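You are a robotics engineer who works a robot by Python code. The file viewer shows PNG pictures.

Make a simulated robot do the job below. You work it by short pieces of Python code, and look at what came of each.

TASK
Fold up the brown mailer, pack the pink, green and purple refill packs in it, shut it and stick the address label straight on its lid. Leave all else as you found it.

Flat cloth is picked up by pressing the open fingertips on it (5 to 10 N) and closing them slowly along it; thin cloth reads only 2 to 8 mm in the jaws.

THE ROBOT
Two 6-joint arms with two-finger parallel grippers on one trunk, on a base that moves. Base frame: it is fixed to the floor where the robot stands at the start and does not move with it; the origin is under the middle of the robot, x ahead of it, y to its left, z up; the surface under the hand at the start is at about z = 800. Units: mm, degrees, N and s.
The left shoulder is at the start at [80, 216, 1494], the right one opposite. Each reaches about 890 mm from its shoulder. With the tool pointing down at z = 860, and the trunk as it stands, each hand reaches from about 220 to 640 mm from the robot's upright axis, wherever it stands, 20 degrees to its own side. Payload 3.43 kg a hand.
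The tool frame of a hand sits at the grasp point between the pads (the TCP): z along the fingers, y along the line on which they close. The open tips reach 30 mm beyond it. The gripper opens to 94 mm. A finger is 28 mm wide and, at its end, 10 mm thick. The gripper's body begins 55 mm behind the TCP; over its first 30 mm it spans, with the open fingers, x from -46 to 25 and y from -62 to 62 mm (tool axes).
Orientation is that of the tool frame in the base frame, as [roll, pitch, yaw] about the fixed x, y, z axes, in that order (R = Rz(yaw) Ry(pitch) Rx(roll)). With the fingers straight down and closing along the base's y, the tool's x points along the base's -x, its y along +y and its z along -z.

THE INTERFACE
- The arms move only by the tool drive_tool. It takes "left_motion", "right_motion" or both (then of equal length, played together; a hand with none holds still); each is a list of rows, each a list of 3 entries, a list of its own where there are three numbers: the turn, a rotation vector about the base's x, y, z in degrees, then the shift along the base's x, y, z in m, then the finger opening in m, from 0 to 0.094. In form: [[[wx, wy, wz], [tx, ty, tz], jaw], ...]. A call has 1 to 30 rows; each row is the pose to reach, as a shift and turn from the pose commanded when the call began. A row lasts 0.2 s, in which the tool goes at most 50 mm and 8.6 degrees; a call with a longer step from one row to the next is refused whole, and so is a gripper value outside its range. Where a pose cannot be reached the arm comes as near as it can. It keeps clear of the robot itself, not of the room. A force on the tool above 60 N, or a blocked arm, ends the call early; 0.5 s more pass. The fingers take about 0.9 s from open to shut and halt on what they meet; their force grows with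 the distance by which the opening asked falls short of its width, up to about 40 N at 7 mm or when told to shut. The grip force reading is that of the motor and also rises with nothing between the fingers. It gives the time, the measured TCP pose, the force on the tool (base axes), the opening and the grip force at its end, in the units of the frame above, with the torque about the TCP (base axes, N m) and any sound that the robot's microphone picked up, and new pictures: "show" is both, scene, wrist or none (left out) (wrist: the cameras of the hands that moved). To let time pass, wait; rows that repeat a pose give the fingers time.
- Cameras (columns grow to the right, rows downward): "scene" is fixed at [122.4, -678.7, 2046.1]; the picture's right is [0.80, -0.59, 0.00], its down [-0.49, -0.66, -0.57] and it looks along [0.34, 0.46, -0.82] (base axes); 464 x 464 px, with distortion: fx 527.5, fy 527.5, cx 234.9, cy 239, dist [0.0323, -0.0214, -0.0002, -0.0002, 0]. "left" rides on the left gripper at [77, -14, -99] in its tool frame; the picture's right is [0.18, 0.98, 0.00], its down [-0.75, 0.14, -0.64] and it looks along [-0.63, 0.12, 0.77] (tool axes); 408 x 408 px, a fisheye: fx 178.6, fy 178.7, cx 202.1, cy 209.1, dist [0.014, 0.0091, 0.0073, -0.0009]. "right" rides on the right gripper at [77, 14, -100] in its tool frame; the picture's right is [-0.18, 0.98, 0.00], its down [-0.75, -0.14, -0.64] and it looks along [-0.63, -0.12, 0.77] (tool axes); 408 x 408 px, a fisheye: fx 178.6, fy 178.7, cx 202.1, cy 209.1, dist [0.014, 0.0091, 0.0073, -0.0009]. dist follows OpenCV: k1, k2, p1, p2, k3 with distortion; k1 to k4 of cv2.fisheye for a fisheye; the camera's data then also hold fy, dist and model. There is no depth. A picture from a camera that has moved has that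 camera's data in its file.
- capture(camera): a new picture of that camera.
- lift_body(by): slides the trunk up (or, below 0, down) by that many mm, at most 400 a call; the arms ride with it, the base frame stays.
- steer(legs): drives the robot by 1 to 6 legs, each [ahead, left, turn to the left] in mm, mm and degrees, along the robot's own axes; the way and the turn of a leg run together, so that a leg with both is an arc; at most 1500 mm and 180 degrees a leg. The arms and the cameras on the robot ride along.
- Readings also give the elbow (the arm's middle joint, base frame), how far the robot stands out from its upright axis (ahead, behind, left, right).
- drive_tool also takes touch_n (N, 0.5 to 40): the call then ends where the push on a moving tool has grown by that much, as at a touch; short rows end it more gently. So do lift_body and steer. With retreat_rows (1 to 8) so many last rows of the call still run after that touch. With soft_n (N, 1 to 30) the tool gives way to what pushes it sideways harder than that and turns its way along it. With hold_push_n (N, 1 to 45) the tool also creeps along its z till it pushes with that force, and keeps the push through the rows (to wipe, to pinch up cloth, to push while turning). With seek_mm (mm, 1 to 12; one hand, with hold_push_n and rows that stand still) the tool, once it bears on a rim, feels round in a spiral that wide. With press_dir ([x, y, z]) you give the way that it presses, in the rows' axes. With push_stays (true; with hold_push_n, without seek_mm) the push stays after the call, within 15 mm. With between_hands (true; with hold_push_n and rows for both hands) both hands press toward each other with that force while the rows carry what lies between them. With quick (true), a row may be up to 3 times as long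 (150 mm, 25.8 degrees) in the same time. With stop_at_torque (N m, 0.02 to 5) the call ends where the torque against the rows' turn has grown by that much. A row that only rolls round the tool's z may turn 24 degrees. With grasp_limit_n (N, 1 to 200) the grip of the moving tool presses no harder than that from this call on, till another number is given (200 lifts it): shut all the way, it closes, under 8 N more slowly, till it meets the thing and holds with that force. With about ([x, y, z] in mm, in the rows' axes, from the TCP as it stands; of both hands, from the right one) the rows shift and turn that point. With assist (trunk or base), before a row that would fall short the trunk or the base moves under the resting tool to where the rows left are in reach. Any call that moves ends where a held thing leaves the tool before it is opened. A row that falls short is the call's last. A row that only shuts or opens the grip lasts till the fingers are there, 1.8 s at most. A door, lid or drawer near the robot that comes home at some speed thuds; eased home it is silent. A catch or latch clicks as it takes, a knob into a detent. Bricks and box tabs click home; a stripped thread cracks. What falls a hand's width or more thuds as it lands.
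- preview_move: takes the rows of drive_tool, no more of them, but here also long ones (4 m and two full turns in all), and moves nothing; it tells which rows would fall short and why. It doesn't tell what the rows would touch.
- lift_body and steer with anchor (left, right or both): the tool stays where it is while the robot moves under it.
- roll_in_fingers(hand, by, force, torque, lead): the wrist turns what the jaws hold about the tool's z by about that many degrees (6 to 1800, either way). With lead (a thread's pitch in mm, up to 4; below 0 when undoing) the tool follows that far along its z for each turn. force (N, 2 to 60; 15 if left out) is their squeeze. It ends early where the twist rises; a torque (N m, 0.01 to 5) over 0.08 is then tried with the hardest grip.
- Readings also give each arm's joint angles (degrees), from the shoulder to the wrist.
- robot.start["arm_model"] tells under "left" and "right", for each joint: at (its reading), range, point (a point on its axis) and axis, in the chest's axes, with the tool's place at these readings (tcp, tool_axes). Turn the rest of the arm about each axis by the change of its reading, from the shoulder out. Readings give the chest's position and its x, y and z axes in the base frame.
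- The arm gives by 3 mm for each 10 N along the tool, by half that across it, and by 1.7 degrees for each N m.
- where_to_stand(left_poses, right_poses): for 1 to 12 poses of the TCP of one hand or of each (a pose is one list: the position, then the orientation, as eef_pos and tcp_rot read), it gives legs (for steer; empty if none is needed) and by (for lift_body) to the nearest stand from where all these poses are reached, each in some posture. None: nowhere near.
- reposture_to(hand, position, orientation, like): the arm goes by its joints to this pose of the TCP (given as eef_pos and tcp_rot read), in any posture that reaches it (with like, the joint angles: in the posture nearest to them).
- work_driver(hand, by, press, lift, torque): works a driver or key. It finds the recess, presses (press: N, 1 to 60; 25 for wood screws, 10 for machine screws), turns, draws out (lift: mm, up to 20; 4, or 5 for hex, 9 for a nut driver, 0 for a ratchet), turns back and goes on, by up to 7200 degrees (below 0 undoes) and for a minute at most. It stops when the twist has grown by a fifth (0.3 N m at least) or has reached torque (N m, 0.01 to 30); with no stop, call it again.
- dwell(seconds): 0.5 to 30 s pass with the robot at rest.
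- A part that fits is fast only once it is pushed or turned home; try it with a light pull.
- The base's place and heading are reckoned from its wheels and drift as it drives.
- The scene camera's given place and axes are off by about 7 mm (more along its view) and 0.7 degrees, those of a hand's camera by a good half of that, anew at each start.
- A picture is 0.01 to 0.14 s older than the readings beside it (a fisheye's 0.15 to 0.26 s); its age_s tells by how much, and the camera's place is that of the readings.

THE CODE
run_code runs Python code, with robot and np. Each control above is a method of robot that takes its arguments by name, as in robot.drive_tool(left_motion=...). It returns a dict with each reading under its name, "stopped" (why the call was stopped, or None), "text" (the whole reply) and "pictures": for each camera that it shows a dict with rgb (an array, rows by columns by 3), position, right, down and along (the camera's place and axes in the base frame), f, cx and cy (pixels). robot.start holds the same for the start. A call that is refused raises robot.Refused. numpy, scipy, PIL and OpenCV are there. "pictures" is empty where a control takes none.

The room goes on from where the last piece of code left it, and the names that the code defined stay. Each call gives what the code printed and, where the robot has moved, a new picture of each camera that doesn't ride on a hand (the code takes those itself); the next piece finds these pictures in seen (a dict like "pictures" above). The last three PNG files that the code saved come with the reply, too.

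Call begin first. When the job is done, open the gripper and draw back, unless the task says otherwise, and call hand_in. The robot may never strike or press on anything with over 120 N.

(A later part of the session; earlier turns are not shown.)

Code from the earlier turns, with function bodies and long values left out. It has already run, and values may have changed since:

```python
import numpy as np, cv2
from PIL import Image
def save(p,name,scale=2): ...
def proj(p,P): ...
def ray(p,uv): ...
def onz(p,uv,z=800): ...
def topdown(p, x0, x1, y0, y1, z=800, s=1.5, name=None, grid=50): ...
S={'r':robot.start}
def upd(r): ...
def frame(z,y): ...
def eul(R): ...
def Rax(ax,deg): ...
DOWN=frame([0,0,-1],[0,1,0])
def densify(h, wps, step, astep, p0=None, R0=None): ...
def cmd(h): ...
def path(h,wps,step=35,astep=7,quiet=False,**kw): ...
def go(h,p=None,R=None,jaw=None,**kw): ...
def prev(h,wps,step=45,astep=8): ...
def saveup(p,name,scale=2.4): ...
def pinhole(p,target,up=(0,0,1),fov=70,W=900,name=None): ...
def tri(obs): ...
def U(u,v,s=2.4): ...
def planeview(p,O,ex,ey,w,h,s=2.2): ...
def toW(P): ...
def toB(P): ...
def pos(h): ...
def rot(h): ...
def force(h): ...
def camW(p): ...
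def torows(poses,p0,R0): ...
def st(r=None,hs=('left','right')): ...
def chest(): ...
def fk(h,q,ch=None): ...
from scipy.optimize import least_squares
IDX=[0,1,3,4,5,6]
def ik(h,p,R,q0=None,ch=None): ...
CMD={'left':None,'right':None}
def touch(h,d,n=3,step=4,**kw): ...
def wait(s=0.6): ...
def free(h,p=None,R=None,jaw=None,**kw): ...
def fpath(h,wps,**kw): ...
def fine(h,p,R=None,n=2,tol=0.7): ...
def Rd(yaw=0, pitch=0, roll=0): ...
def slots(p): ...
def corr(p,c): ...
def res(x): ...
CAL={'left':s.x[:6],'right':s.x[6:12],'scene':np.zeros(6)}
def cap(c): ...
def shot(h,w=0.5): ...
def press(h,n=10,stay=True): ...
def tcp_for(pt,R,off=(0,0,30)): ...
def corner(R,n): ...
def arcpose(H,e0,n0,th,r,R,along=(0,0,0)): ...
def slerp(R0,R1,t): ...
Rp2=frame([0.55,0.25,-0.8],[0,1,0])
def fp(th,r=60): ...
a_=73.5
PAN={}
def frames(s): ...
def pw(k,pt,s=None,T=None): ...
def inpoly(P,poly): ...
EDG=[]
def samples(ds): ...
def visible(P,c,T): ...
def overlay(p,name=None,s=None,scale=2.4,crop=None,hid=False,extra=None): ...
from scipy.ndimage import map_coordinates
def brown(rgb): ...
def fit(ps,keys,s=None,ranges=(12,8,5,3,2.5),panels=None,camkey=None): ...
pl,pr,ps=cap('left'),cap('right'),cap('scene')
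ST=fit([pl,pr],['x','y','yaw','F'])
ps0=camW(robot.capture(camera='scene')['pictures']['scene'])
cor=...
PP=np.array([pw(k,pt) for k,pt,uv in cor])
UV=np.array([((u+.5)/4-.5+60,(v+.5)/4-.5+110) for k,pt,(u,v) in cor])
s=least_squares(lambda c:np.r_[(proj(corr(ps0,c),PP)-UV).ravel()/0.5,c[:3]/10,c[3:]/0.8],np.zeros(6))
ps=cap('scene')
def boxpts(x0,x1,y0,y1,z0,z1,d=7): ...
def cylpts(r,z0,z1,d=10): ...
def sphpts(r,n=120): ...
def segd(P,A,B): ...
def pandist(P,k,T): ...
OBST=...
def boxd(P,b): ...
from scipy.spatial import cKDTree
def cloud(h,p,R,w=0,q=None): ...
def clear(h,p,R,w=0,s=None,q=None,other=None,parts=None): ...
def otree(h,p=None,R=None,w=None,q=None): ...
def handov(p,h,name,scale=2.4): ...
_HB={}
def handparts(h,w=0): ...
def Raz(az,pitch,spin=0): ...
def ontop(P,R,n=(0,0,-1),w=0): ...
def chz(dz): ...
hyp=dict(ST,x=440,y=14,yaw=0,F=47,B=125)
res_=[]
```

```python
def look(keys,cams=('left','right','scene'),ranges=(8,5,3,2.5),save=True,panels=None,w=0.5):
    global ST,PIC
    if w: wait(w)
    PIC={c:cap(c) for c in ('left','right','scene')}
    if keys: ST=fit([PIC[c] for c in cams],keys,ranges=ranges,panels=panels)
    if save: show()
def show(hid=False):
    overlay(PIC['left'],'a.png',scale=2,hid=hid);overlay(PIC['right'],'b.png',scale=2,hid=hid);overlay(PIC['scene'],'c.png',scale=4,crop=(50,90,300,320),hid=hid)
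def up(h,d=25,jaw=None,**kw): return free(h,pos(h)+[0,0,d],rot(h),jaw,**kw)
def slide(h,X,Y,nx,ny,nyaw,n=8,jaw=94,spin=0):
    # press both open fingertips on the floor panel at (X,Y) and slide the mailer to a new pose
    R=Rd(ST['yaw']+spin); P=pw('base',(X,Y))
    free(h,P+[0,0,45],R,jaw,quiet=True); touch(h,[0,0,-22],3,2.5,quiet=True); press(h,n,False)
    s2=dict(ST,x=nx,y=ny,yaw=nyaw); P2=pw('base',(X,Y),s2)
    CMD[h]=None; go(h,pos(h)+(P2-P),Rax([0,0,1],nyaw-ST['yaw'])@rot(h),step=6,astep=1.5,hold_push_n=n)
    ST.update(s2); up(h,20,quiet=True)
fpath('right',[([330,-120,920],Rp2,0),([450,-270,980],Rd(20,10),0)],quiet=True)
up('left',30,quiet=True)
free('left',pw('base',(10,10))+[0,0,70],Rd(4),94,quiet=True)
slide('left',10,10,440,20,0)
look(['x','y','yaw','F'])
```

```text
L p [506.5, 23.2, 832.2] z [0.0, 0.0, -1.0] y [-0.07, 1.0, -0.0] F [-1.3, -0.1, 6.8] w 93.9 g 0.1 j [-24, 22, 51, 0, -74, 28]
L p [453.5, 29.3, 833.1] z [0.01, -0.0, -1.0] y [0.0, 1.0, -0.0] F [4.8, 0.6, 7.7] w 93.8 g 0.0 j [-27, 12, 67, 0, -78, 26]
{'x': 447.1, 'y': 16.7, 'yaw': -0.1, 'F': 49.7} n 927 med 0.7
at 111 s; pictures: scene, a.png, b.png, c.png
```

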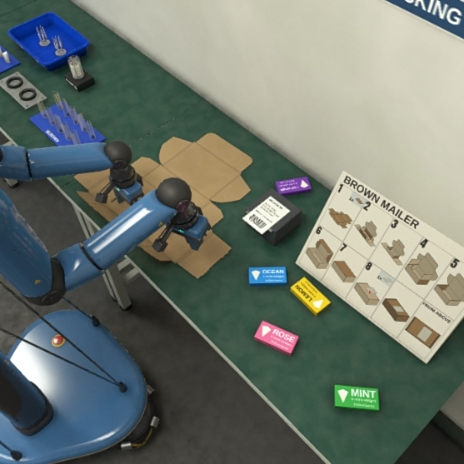

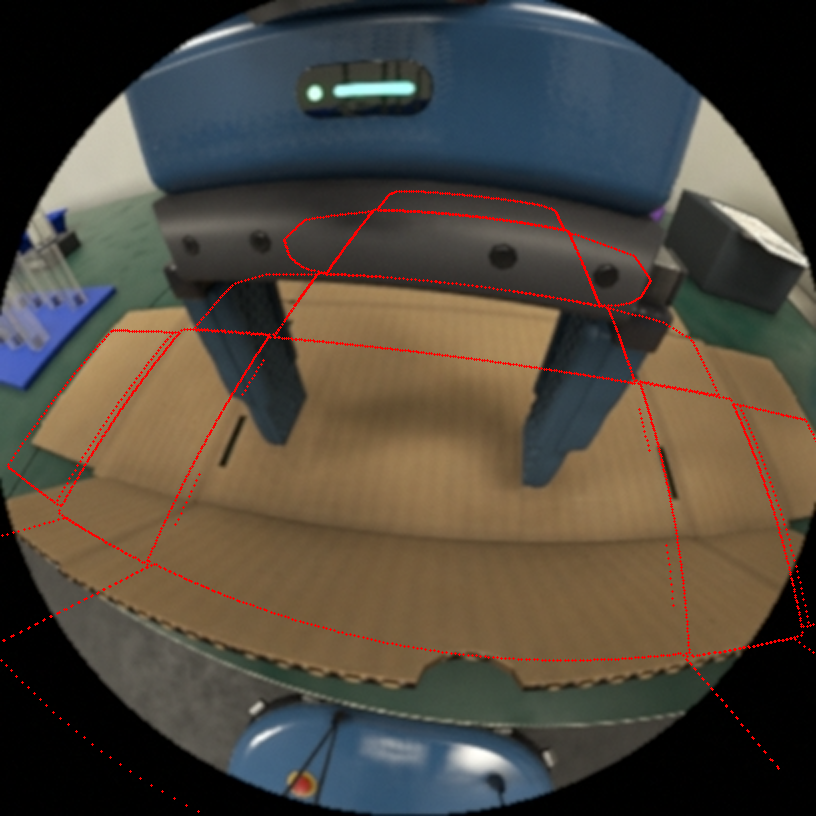

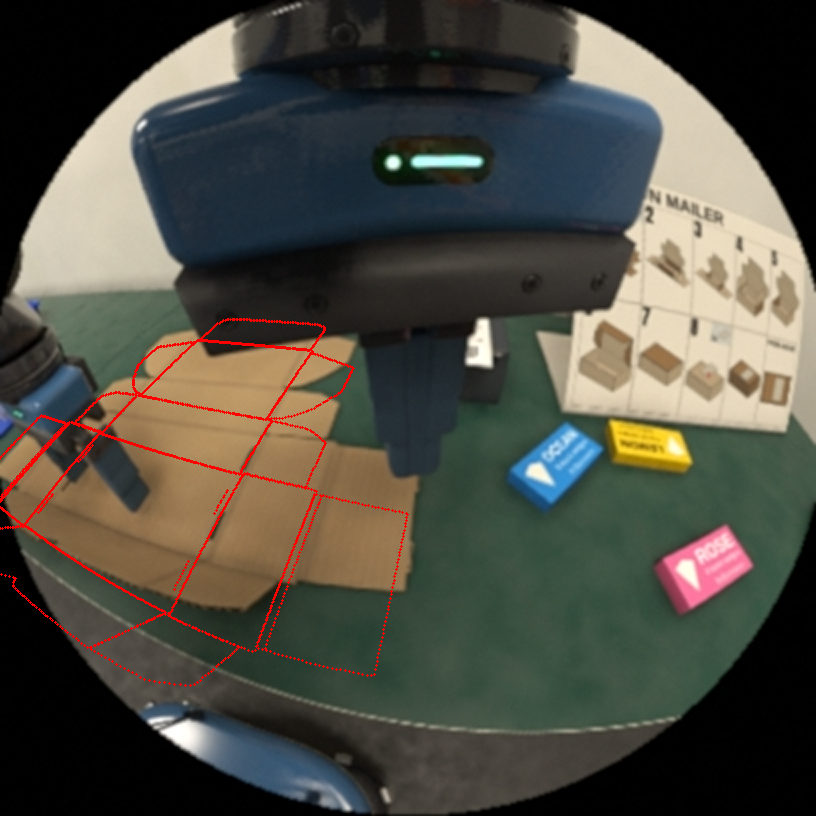

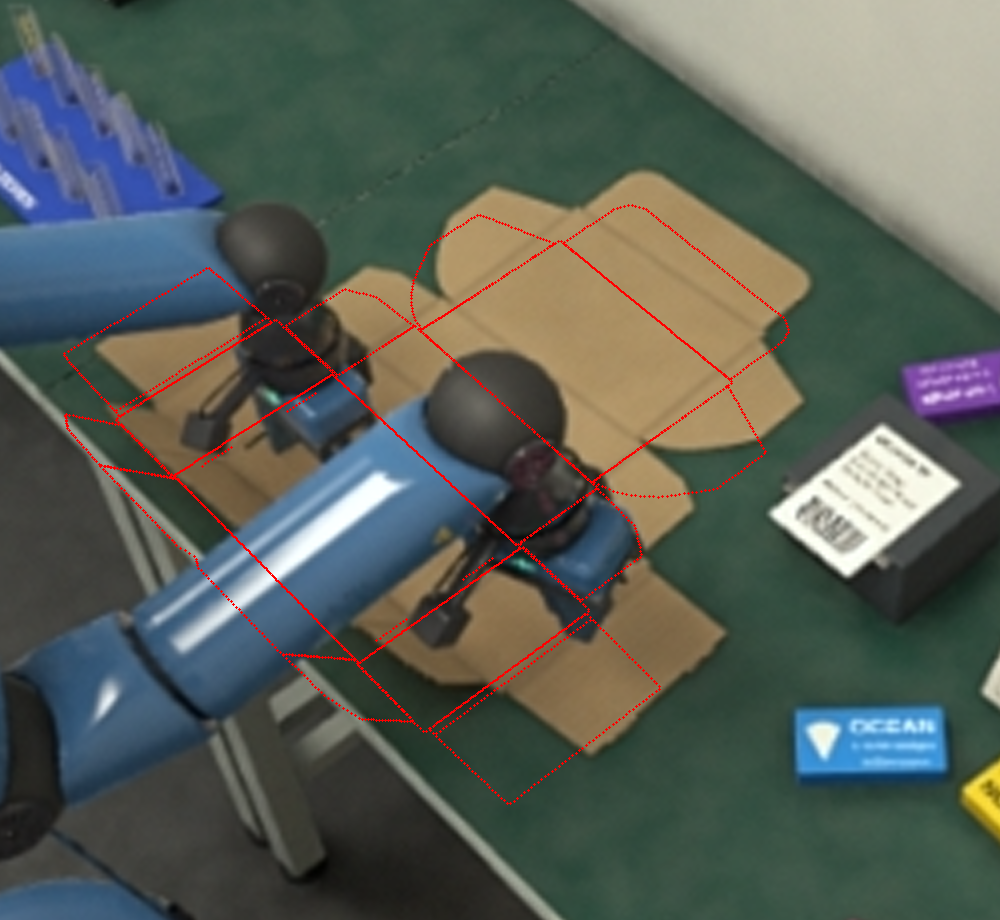

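```python
ST.update(x=496,y=11.7,yaw=4.4,F=47)
ST=fit(list(PIC.values()),['x','y','yaw','F'],ranges=(8,5,3,2.5))
def hook(h,nx,ny,nyaw,zt=806,X=-50):
    R=Rd(ST['yaw']); P=pw('base',(X,0)); P[2]=zt+30
    free(h,P+[0,0,15],R,94,quiet=True); free(h,P,R,94,quiet=True)
    Xc=-73.5+14-(zt-802)/np.tan(np.radians(ST['F']))+1
    P1=pw('base',(Xc,0)); P1[2]=zt+30
    s2=dict(ST,x=nx,y=ny,yaw=nyaw); P2=pw('base',(Xc,0),s2); P2[2]=zt+30
    path(h,[(P1,R,94),(P2,Rd(nyaw),94)],step=6,astep=1.2,touch_n=8)
    ST.update(s2); path(h,[(P2+[15,0,0],None,None),(P2+[25,0,70],None,None)],quiet=True)
hook('left',440,12,0)
look(['x','y','yaw','F'],ranges=(14,10,6,4,2.5))
```

```text
{'x': 491.7, 'y': 12.6, 'yaw': 4.4, 'F': 47.5} n 1866 med 0.36
L p [380.1, 13.5, 836.5] z [0.01, -0.01, -1.0] y [-0.01, 1.0, -0.01] F [2.9, -0.5, 3.1] w 93.9 g 0.0 j [-34, 2, 80, 0, -81, 34]
{'x': 445.3, 'y': 10.9, 'yaw': 1.5, 'F': 39.2} n 1963 med 0.41
at 118 s; pictures: scene, a.png, b.png, c.png
```

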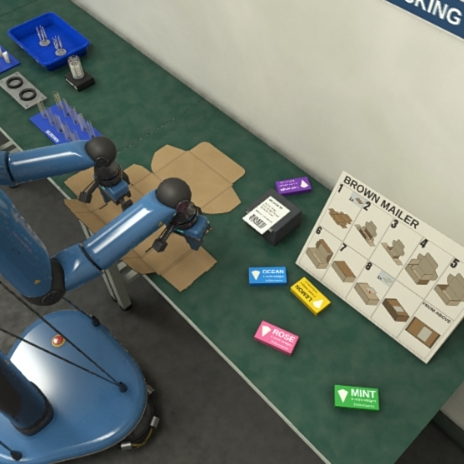

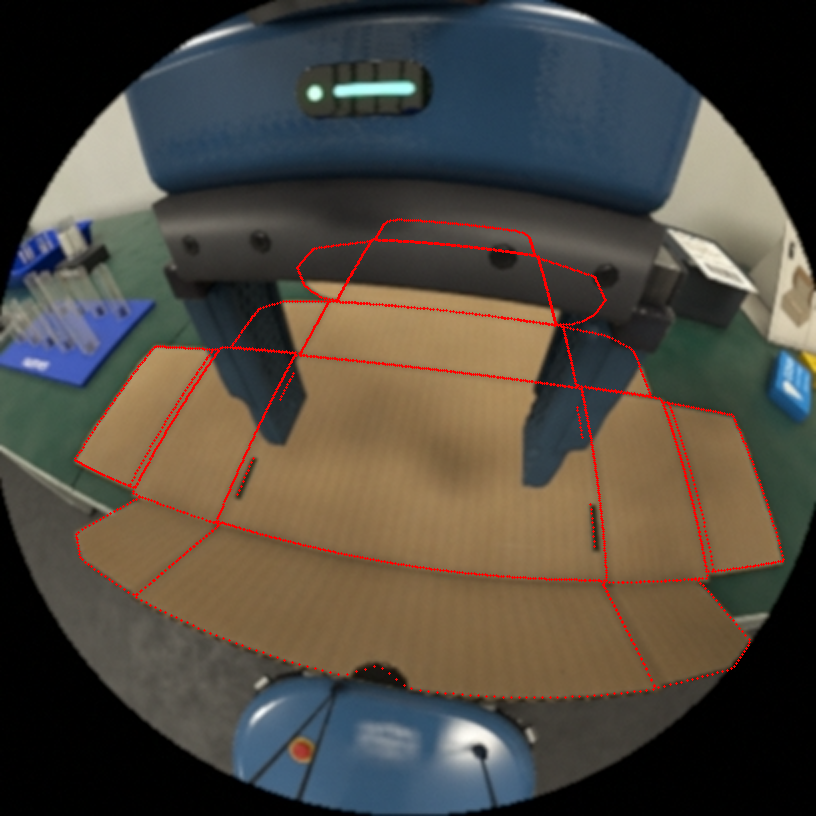

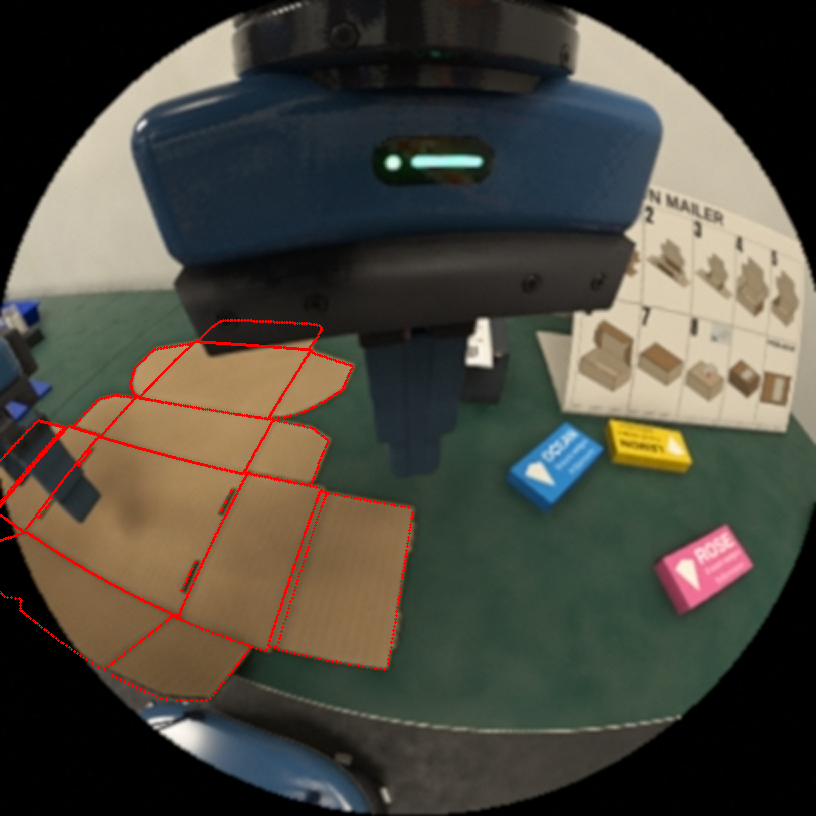

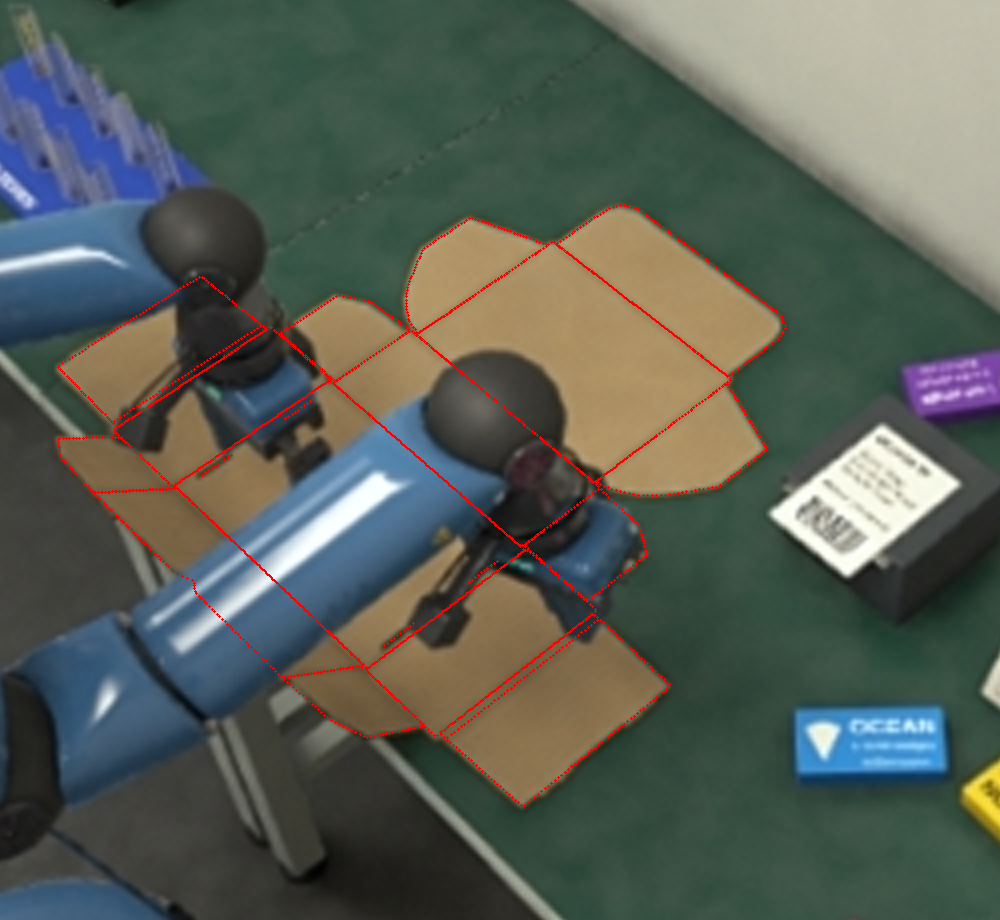

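```python
def pushpose(k,pt,s,R,side=1,w=0,gap=1.0):
    # fingertip against the outer (side=1) or inner (side=-1) face of panel k at flat point pt
    T=frames(s); n=T[k][:3,2]*side
    return ontop(pw(k,pt,T=T)-n*gap,R,n,w)
def bpose(th,s0,X=178,Y=-100):
    s=dict(s0,B=th); az=np.interp(th,[30,90,125],[85,100,105]); pit=np.interp(th,[25,60,100],[80,78,65])
    R=Raz(az+s['yaw'],pit,180); return pushpose('lid',(X,Y),s,R),R,s
for dz in (-150,-220,-300):
    q=np.array([20,30,0,60,-60,-80,0.])
    for th in (25,45,70,90,125):
        p,R,s=bpose(th,ST); q,e=ik('right',p,R,q,chz(dz))
        print(dz,th,np.round(p),np.round(q[IDX]),round(e,1),np.round(fk('right',q,chz(dz))[2][3]),clear('right',p,R,s=s) if dz==-220 else '')
```

```text
-150 25 [ 625. -117.  836.] [ 11.  43.  12.  77. -85.  55.] 22.1 [ 351. -267. 1104.] 
-150 45 [ 606. -117.  866.] [ 11.  45.  12.  74. -92.  56.] 5.2 [ 358. -270. 1113.] 
-150 70 [ 572. -117.  893.] [ 11.  52.   2.  68. -98.  51.] 16.3 [ 384. -273. 1149.] 
-150 90 [ 539. -115.  910.] [   9.   53.    2.   61. -104.   50.] 41.2 [ 390. -266. 1157.] 
-150 125 [ 478. -106.  913.] [   7.   51.    2.   56. -110.   47.] 72.0 [ 385. -255. 1146.] 
-220 25 [ 625. -117.  836.] [ 11.  38.  32.  78. -94.  69.] 0.0 [ 331. -264. 1013.] {'body': ('disp', -10), 'cam': ('disp', 21), 'fing': ('WR', 0)}
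-220 45 [ 606. -117.  866.] [ 11.  33.  49.  77. -99.  79.] 0.0 [ 304. -259.  989.] {'body': ('disp', 1), 'cam': ('WR', 37), 'fing': ('WR', 0)}
-220 70 [ 572. -117.  893.] [  11.   28.   64.   75. -107.   88.] 0.0 [ 281. -254.  972.] {'body': ('WR', 7), 'cam': ('WR', 21), 'fing': ('WR', 0)}
-220 90 [ 539. -115.  910.] [  10.   25.   77.   71. -114.   93.] 0.0 [ 263. -247.  960.] {'body': ('WR', 4), 'cam': ('WR', 25), 'fing': ('WR', 0)}
-220 125 [ 478. -106.  913.] [   9.   14.   93.   71. -115.   97.] 16.5 [ 206. -235.  932.] {'body': ('WR', 9), 'cam': ('WR', 89), 'fing': ('lid', 1)}
-300 25 [ 625. -117.  836.] [ 11.  32.  59.  80. -98.  89.] 0.0 [ 300. -258.  906.] 
-300 45 [ 606. -117.  866.] [  11.   31.   67.   80. -103.   95.] 0.0 [ 293. -257.  901.] 
-300 70 [ 572. -117.  893.] [  11.   29.   77.   79. -111.  102.] 0.0 [ 285. -254.  894.] 
-300 90 [ 539. -115.  910.] [  10.   26.   89.   77. -115.  107.] 8.6 [ 270. -249.  884.] 
-300 125 [ 478. -106.  913.] [   9.   16.  104.   79. -115.  111.] 28.1 [ 218. -238.  857.]
at 118 s; pictures: none, as the robot has not moved
```

```python
free('right',[480,-330,930],Raz(50,40,0),0,quiet=True)
def fpress(th,r=52):
    s=dict(ST,F=th); R=Rd(ST['yaw'],10); return (pushpose('F',(-73.5-r,0),s,R,-1,w=94),R,94)
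free('left',*fpress(60),quiet=True)
for th in (30,20,10):
    path('left',[fpress(t) for t in (th+10,th)],step=4,touch_n=6,quiet=True); wait(1); st(hs=('left',))
    pr=cap('right'); s=fit([pr,cap('scene'),cap('left')],['x','z','pitch','F','B'],s=dict(ST,F=th),ranges=(8,5,3))
look(None)
```

```text
L p [336.1, 2.3, 860.6] z [0.18, -0.0, -0.98] y [-0.02, 1.0, -0.01] F [0.5, 0.9, 1.2] w 93.9 g 0.0 j [-44, -7, 94, -7, -79, 47]
{'x': 445.4, 'z': 801.8, 'pitch': -0.5, 'F': 28.5, 'B': -0.5} n 1963 med 0.39
L p [333.1, 0.7, 851.5] z [0.18, 0.0, -0.98] y [-0.03, 1.0, -0.0] F [0.3, 1.3, 0.8] w 93.9 g 0.1 j [-45, -7, 92, -7, -78, 48]
{'x': 444.6, 'z': 803.1, 'pitch': -2.0, 'F': 18.7, 'B': -2.9} n 2020 med 0.39
L p [329.3, -0.0, 843.5] z [0.18, 0.0, -0.98] y [-0.02, 1.0, -0.0] F [0.5, 0.7, 1.9] w 93.9 g 0.0 j [-46, -7, 90, -7, -76, 48]
{'x': 443.8, 'z': 801.5, 'pitch': 0.2, 'F': 5.7, 'B': 0.8} n 2006 med 0.43
at 128 s; pictures: scene, a.png, b.png, c.png
```

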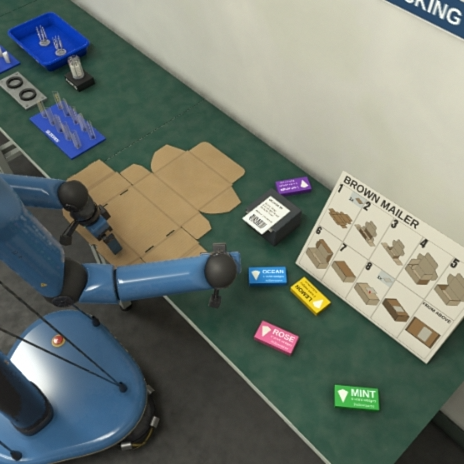

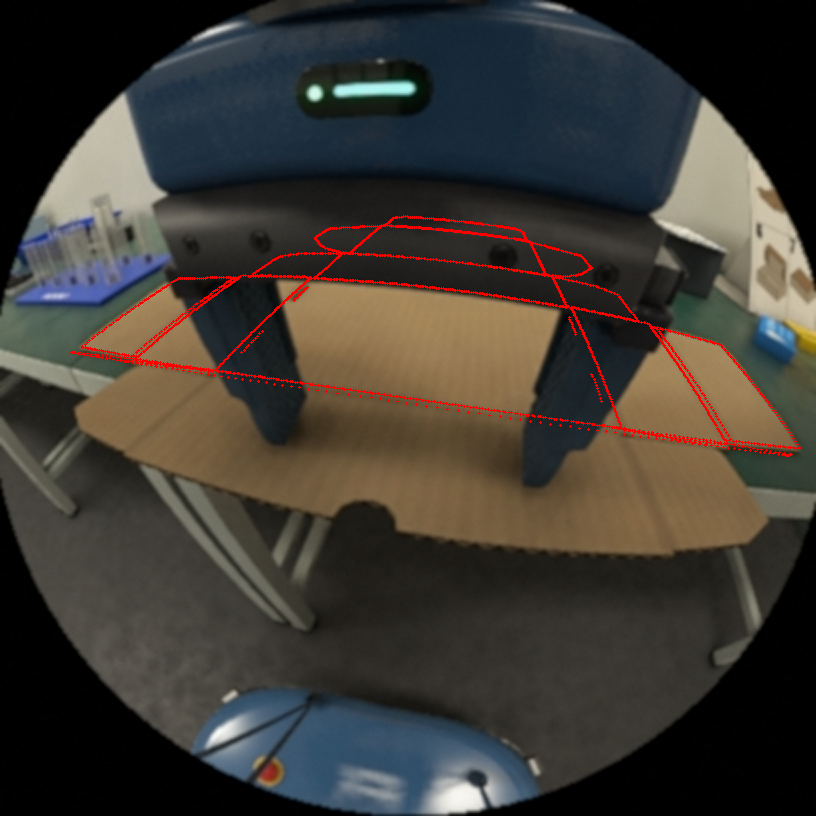

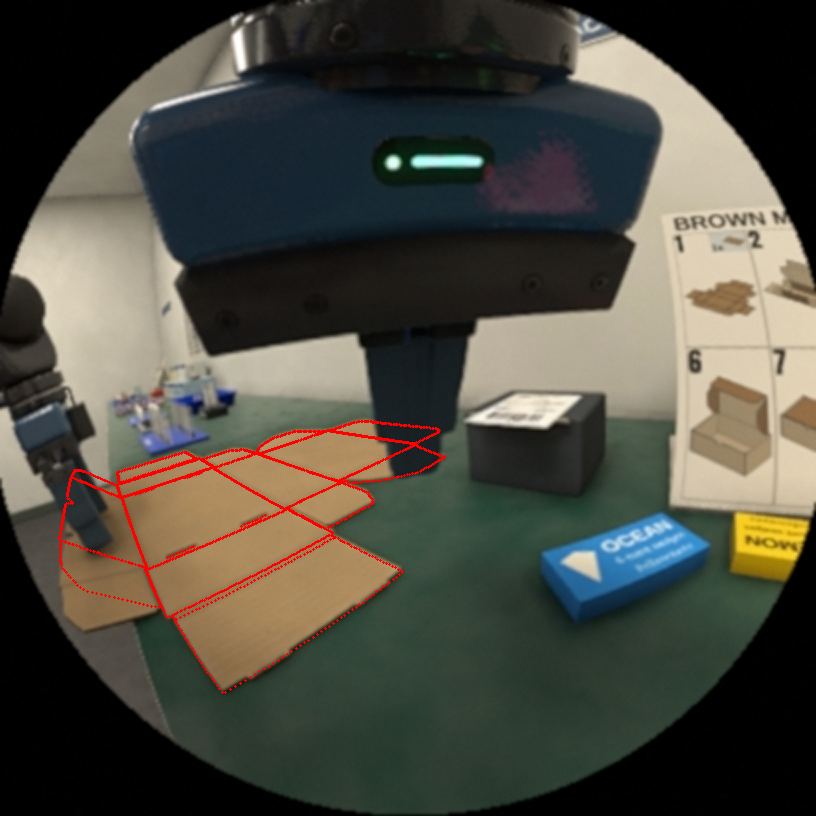

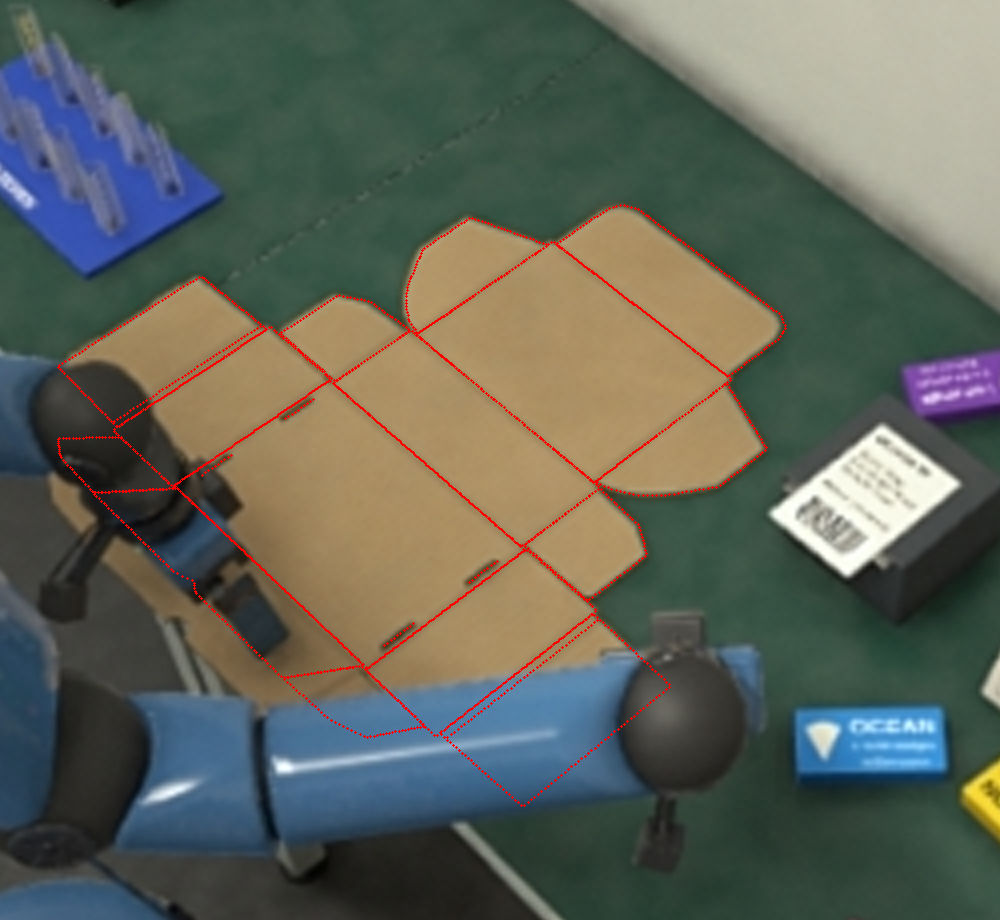

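```python
pdisp=PIC['right']
path('left',[fpress(t) for t in (30,50,70)],step=8,quiet=True); up('left',40,quiet=True)
ST.update(F=30); look(['x','y','yaw','F'],ranges=(14,10,6,4,2.5),save=False)
# dispenser corners
def U2(u,v): return (407-(u-.5)/2,407-(v-.5)/2)
def SC(u,v): return ((u+.5)/4-.5+50,(v+.5)/4-.5+90)
print(onz(pdisp,[U2(471,480),U2(580,494),U2(605,451)],800))
print('label near-left',tri([(pdisp,U2(464,423)),(PIC['scene'],SC(771,513))]))
print('label near-right',tri([(pdisp,U2(543,426)),(PIC['scene'],SC(849,576))]))
print('label far-right',tri([(pdisp,U2(582,394)),(PIC['scene'],SC(961,482))]))
print('label far-left',tri([(pdisp,U2(516,392)),(PIC['scene'],SC(884,423))]))
print('ocean',onz(pdisp,[U2(578,620),U2(710,563),U2(544,575)],800))
pinhole(pdisp,[730,-290,840],fov=40,name='a.png')
show()
pinhole(pdisp,[730,-290,840],fov=40,name='b.png')
```

```text
{'x': 443.9, 'y': 11.8, 'yaw': 1.7, 'F': 15.8} n 2067 med 0.32
[[ 671.99799579 -222.61720383  800.        ]
 [ 681.35868531 -335.99341878  800.        ]
 [ 797.63918738 -334.53598758  800.        ]]
label near-left (array([ 639.2, -242.3,  872.2]), [0.4, 0.4])
label near-right (array([ 639.5, -317.8,  874.6]), [2.0, 2.0])
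label far-right (array([ 752.2, -317.5,  877.3]), [0.2, 0.2])
label far-left (array([ 750.7, -241.6,  877.6]), [0.7, 0.7])
ocean [[ 533.48075453 -381.94000346  800.        ]
 [ 608.56844036 -452.49045962  800.        ]
 [ 562.89500927 -348.50083945  800.        ]]
at 132 s; pictures: scene, a.png, c.png, b.png
```

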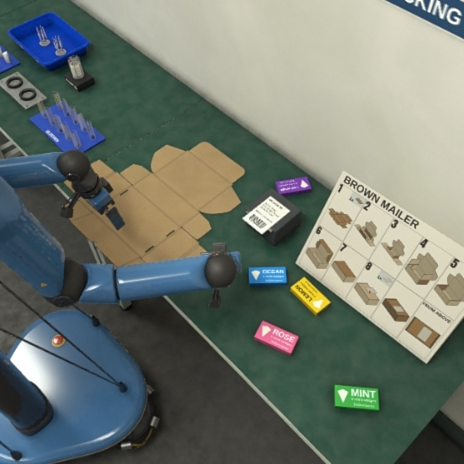

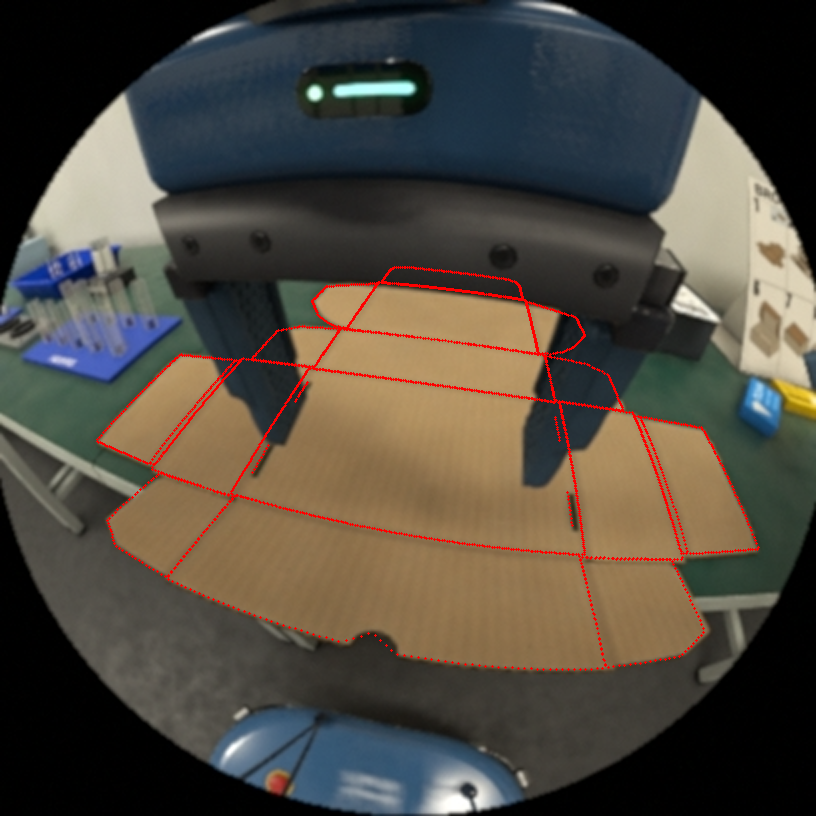

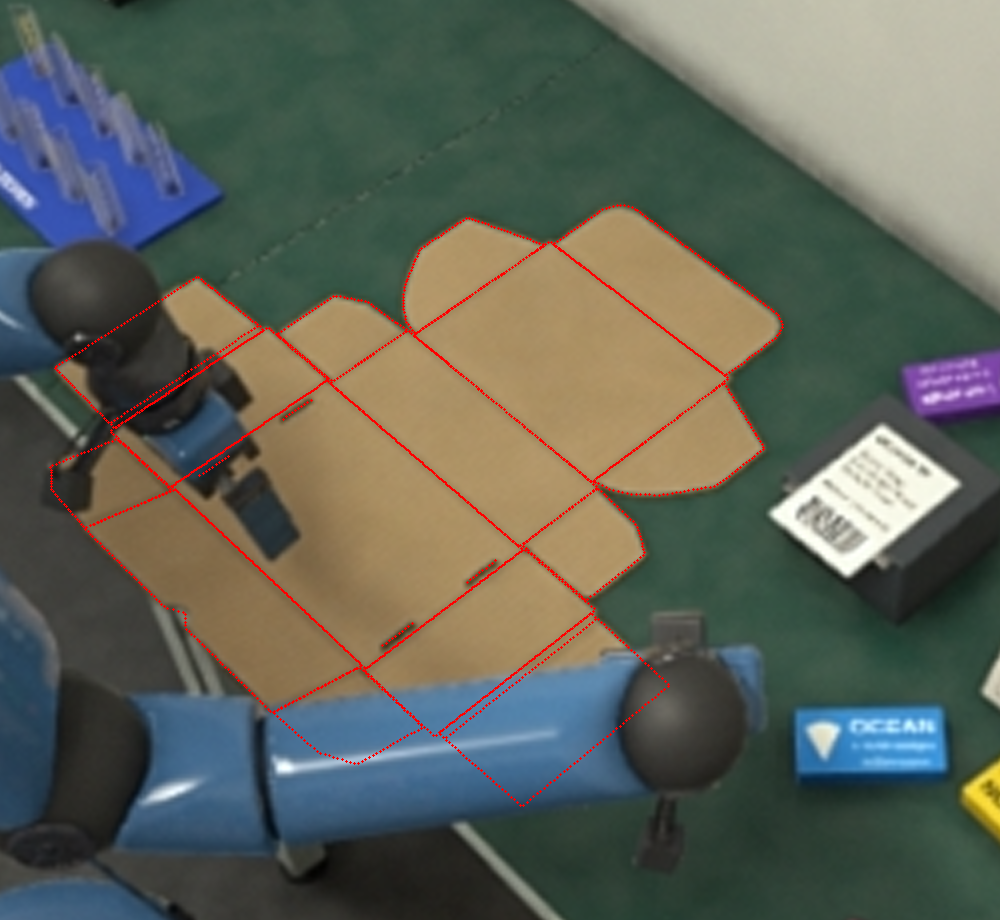

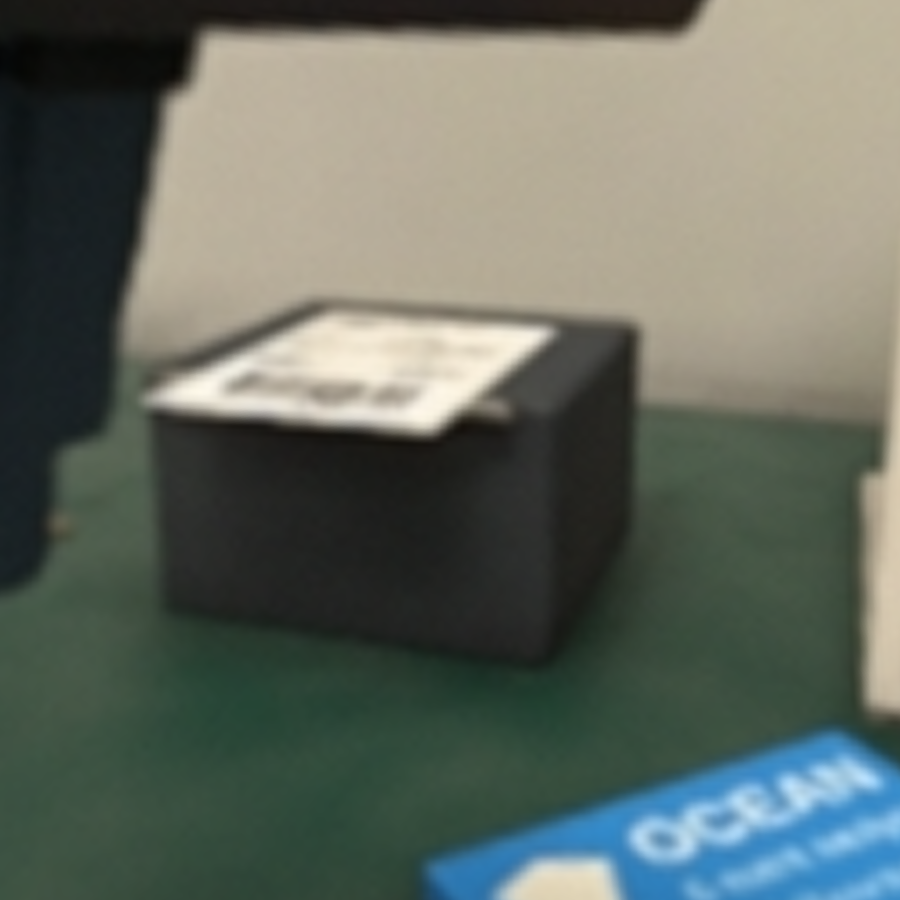

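```python
OBST['disp']=(672,800,-338,-220,800,878); OBST['label']=(638,755,-320,-240,868,880)
def chx(dx,dz):
    c,Rc=chest(); return (np.array([dx,0,1494.+dz]),np.eye(3))
hyp=dict(ST,x=368,y=14,yaw=0,F=20,B=125)
res_=[]
for (X,Y) in ((5,0),(15,20)):
  for az in (-60,-45,-30,-15):
    for pit in (50,60):
      for sp in (-90,-45,0,45,90,135,180):
        R=Raz(az,pit,sp); p=ontop(pw('base',(X,Y),hyp)+[0,0,1],R)
        c=clear('left',p,R,s=hyp,parts=('body','cam')); m=min(v[1] for v in c.values())
        res_.append((m,X,Y,az,pit,sp,c,p,R))
res_.sort(key=lambda t:-t[0])
for t in res_[:10]:
    q,e=ik('left',t[7],t[8],ch=chx(-50,-150)); print(t[:7],np.round(q[IDX]),round(e,1),np.round(fk('left',q,chx(-50,-150))[2][[3,5]]).tolist())
def bpose(th,s0,X=178,Y=-100):
    s=dict(s0,B=th); az=np.interp(th,[30,90,125],[80,92,92]); pit=np.interp(th,[25,60,100],[80,78,70])
    R=Raz(az+s['yaw'],pit,180); return pushpose('lid',(X,Y),s,R),R,s
for dx,dz in ((0,-150),(-50,-150),(-50,-200)):
    q=np.array([20,30,0,60,60,-80,60.])
    for th in (20,45,70,90,125):
        p,R,s=bpose(th,hyp); q,e=ik('right',p,R,q,chx(dx,dz))
        print(dx,dz,th,np.round(p),np.round(q[IDX]),round(e,1),np.round(fk('right',q,chx(dx,dz))[2][3]),clear('right',p,R,s=s) if dz==-200 else '')
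```

```text
(7, 5, 0, -15, 50, -45, {'body': ('lid', 7), 'cam': ('F', 8)}) [-41. -19. 111. -26. -49.  80.] 0.0 [[-32.0, 268.0, 989.0], [210.0, 61.0, 966.0]]
(4, 5, 0, -15, 50, -90, {'body': ('lid', 4), 'cam': ('lid', 56)}) [-42. -19. 110. -28. -48. 127.] 0.0 [[-32.0, 271.0, 990.0], [205.0, 59.0, 961.0]]
(4, 5, 0, -15, 50, 90, {'body': ('lid', 4), 'cam': ('WL', 47)}) [-42. -19. 110. -28. -48. -53.] 0.0 [[-32.0, 271.0, 990.0], [205.0, 59.0, 961.0]]
(4, 5, 0, -15, 60, 135, {'body': ('F', 4), 'cam': ('lid', 4)}) [-44. -22. 108. -43. -37. -83.] 0.0 [[-42.0, 284.0, 994.0], [185.0, 67.0, 934.0]]
(4, 15, 20, -60, 60, 135, {'body': ('WL', 6), 'cam': ('WL', 4)}) [ -3. -15. 102.  57. -61. 150.] 0.0 [[-28.0, 218.0, 984.0], [288.0, 204.0, 934.0]]
(2, 5, 0, -60, 60, 135, {'body': ('base', 6), 'cam': ('WL', 2)}) [ -7. -16. 104.  55. -57. 153.] 0.0 [[-35.0, 224.0, 986.0], [278.0, 184.0, 934.0]]
(2, 5, 0, -30, 50, -45, {'body': ('lid', 2), 'cam': ('F', 7)}) [-30. -20. 112.  -0. -42.  45.] 0.0 [[-48.0, 261.0, 991.0], [228.0, 101.0, 966.0]]
(1, 5, 0, -60, 50, 135, {'body': ('WL', 1), 'cam': ('WL', 2)}) [-12. -14. 108.  40. -62. 167.] 0.0 [[-22.0, 226.0, 984.0], [291.0, 162.0, 966.0]]
(1, 5, 0, -45, 50, 135, {'body': ('lid', 12), 'cam': ('WL', 1)}) [ -20.  -18.  111.   26.  -49. -170.] 0.0 [[-45.0, 242.0, 989.0], [255.0, 136.0, 966.0]]
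(1, 5, 0, -30, 50, -90, {'body': ('lid', 1), 'cam': ('F', 59)}) [-31. -21. 112.  -1. -41.  91.] 0.0 [[-51.0, 264.0, 992.0], [223.0, 101.0, 961.0]]
0 -150 20 [ 544. -119.  827.] [ 13.  21.  47.  79. -89.  67.] 0.0 [ 237. -253. 1018.] 
0 -150 45 [ 522. -119.  866.] [ 14.  14.  65.  78. -95.  78.] 0.0 [ 201. -246. 1002.] 
0 -150 70 [ 487. -119.  893.] [  14.   10.   78.   75. -101.   84.] 0.0 [ 174. -240.  993.] 
0 -150 90 [ 454. -115.  913.] [  14.    6.   89.   73. -107.   90.] 0.0 [ 150. -233.  987.] 
0 -150 125 [ 393. -109.  911.] [  15.   -4.  101.   71. -108.   91.] 0.0 [  91. -219.  980.] 
-50 -150 20 [ 544. -119.  827.] [ 12.  40.  12.  81. -85.  52.] 1.9 [ 284. -270. 1089.] 
-50 -150 45 [ 522. -119.  866.] [ 12.  47.   2.  78. -92.  48.] 20.5 [ 312. -278. 1122.] 
-50 -150 70 [ 487. -119.  893.] [  12.   48.    2.   73. -100.   49.] 44.4 [ 317. -279. 1129.] 
-50 -150 90 [ 454. -115.  913.] [  11.   49.    2.   68. -106.   49.] 69.5 [ 321. -274. 1134.] 
-50 -150 125 [ 393. -109.  911.] [  11.   45.    2.   67. -111.   45.] 100.9 [ 306. -271. 1113.] 
-50 -200 20 [ 544. -119.  827.] [ 12.  27.  47.  80. -89.  74.] 0.0 [ 221. -257.  987.] {'body': ('table', -12), 'cam': ('WR', 67), 'fing': ('lid', 0)}
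-50 -200 45 [ 522. -119.  866.] [ 12.  21.  64.  78. -94.  84.] 0.0 [ 192. -251.  970.] {'body': ('eBR', 10), 'cam': ('WR', 45), 'fing': ('lid', 0)}
-50 -200 70 [ 487. -119.  893.] [  13.   17.   76.   76. -101.   91.] 0.0 [ 169. -247.  959.] {'body': ('WR', 8), 'cam': ('WR', 25), 'fing': ('WR', 0)}
-50 -200 90 [ 454. -115.  913.] [  12.   14.   88.   74. -107.   97.] 0.0 [ 149. -242.  951.] {'body': ('WR', 4), 'cam': ('WR', 21), 'fing': ('WR', 1)}
-50 -200 125 [ 393. -109.  911.] [  13.    4.  101.   74. -109.   99.] 0.0 [  92. -230.  935.] {'body': ('WR', 0), 'cam': ('WR', 73), 'fing': ('WR', 0)}
at 132 s; pictures: none, as the robot has not moved
```

```python
def fgrip(s,phi,r=66,Y=45,a=25,off=0):
    T=frames(dict(s,F=phi))['F']; e=-T[:3,0]; n=T[:3,2]; yy=T[:3,1]
    R=frame(-e*np.cos(np.radians(a))-yy*np.sin(np.radians(a)),n)
    return pw('F',(-73.5-r,Y),dict(s,F=phi))+n*off,R
for dz in (0,-80):
  for s in (ST,dict(ST,x=385,yaw=0)):
    p,R=fgrip(s,52); q,e=ik('left',p,R,ch=chx(0,dz)); print(dz,np.round(p),np.round(q[IDX]),round(e,1),np.round(fk('left',q,chx(0,dz))[2][[3,5]]).tolist())
p,R=fgrip(ST,52,off=-12)
for d in (60,40,20,0): print(d,clear('left',p-R[:,2]*d,R,94))
st()
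print(prev('left',[(p-R[:,2]*80,R,94),(p,R,94),(fgrip(dict(ST,x=385,yaw=0),52)[0],R,0)]))
```

```text
0 [328.  53. 853.] [-31. -26.  94.   8. -24. -72.] 0.0 [[-29.0, 281.0, 1153.0], [211.0, 136.0, 999.0]]
0 [271.  57. 853.] [-43. -33.  97. -12. -21. -46.] 0.0 [[-41.0, 329.0, 1170.0], [156.0, 143.0, 999.0]]
-80 [328.  53. 853.] [-31. -31. 112.   5. -37. -69.] 0.0 [[-53.0, 295.0, 1084.0], [211.0, 136.0, 999.0]]
-80 [271.  57. 853.] [-43. -38. 115.  -8. -33. -51.] 0.0 [[-63.0, 350.0, 1107.0], [156.0, 143.0, 999.0]]
60 {'body': ('F', 98), 'cam': ('eFL', 104), 'fing': ('F', 29)}
40 {'body': ('F', 79), 'cam': ('eFL', 84), 'fing': ('F', 15)}
20 {'body': ('F', 61), 'cam': ('eFL', 64), 'fing': ('F', 14)}
0 {'body': ('F', 43), 'cam': ('eFL', 44), 'fing': ('F', 14)}
L p [361.9, 8.8, 921.3] z [0.18, -0.0, -0.98] y [-0.02, 1.0, -0.01] F [0.5, -0.7, 0.7] w 93.9 g 0.2 j [-40, -6, 103, -6, -90, 41]
R p [481.1, -329.2, 930.8] z [0.42, 0.49, -0.76] y [-0.76, 0.64, -0.0] F [-0.2, -1.0, -0.2] w 0.1 g 31.1 j [34, 4, 86, 40, -86, -86]
every row is in reach
at 132 s; pictures: scene
```

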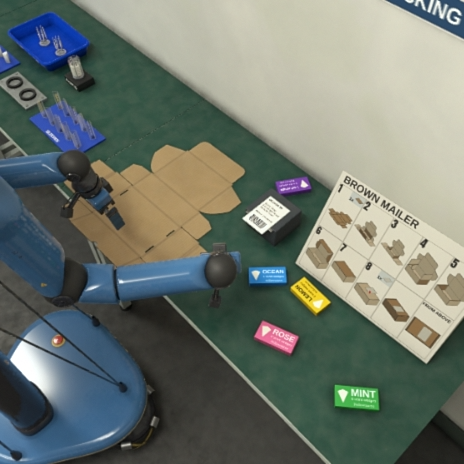

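```python
PH,AA=36,35
p,R=fgrip(ST,PH,r=72,Y=50,a=AA,off=-8); p1,_=fgrip(ST,PH,r=72,Y=50,a=AA)
p2,R2=fgrip(dict(ST,x=385,y=20,yaw=0),PH,r=72,Y=50,a=AA)
for d in (60,30,0): print(d,clear('left',p-R[:,2]*d,R,70))
t=prev('left',[(p-R[:,2]*65+[0,0,30],R,70),(p,R,70),(p2,R2,0)]); print(t)
if t.startswith('every'):
    fpath('left',[(p-R[:,2]*65+[0,0,40],R,70),(p-R[:,2]*65,R,70)],quiet=True)
    free('left',p,R,70,step=8,touch_n=4)
    path('left',[(p+(p1-p)*k,R,j) for k,j in ((.2,55),(.4,40),(.6,28),(.8,16),(1,6),(1,0),(1,0),(1,0))])
    ST['F']=PH
    look(['x','y','yaw','F','z','pitch'])
```

```text
60 {'body': ('eFL', 81), 'cam': ('eFL', 84), 'fing': ('F', 23)}
30 {'body': ('F', 56), 'cam': ('eFL', 55), 'fing': ('F', 16)}
0 {'body': ('F', 30), 'cam': ('eFL', 25), 'fing': ('F', 16)}
left hand would fall short: row 15, 16, 17, 18 (row 15: the arm can't take that pose from this posture; short by 11.0 mm and 9.0 degrees; another posture of the arm reaches the last pose; with assist the robot looks for a place from which the rows are in reach)
at 132 s; pictures: scene
```

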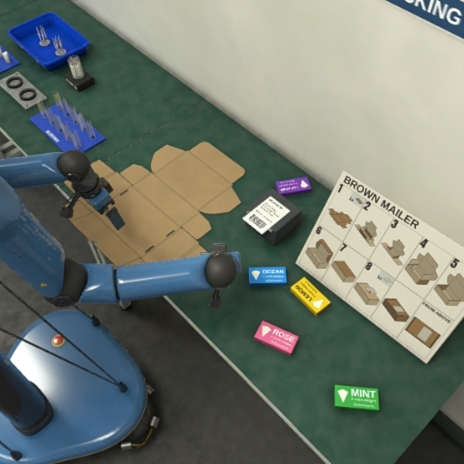

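```python
def trunk(by):
    r=upd(robot.lift_body(by=by,anchor='both')); CMD['left']=CMD['right']=None; st(); print('chest',np.round(chest()[0]))
trunk(-130)
t=prev('left',[(p-R[:,2]*65+[0,0,30],R,70),(p,R,70),(p2,R2,0)]); print(t)
if t.startswith('every'):
    fpath('left',[(p-R[:,2]*65+[0,0,40],R,70),(p-R[:,2]*65,R,70)],quiet=True)
    free('left',p,R,70,step=8,touch_n=4)
    path('left',[(p+(p1-p)*k,R,j) for k,j in ((.2,55),(.4,40),(.6,28),(.8,16),(1,6),(1,0),(1,0),(1,0))])
    ST['F']=PH
    look(['x','y','yaw','F','z','pitch'])
```

```text
L p [362.3, 8.8, 921.8] z [0.18, -0.0, -0.98] y [-0.02, 1.0, -0.01] F [-1.0, -0.3, 0.4] w 93.9 g 0.1 j [-40, -1, 122, -7, -113, 38]
R p [479.5, -329.7, 930.9] z [0.41, 0.49, -0.77] y [-0.76, 0.64, -0.0] F [-0.5, 0.4, 0.5] w 0.1 g 31.6 j [34, 6, 108, 41, -104, -70]
chest [ 1.000e+00 -1.000e+00  1.353e+03]
every row is in reach
L p [306.1, 57.4, 836.9] z [0.68, -0.55, -0.48] y [0.59, 0.02, 0.81] F [0.4, 0.5, -0.7] w 69.6 g 0.1 j [-28, -40, 115, 35, -18, -106]
L p [308.8, 59.2, 842.7] z [0.68, -0.55, -0.48] y [0.59, 0.02, 0.81] F [-0.2, 0.6, -1.1] w 7.7 g 6.4 j [-26, -39, 116, 36, -20, -108]
{'x': 449.1, 'y': 11.3, 'yaw': 1.5, 'F': 33.2, 'z': 802.6, 'pitch': 0.2} n 1844 med 0.29
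at 149 s; pictures: scene, a.png, b.png, c.png
```

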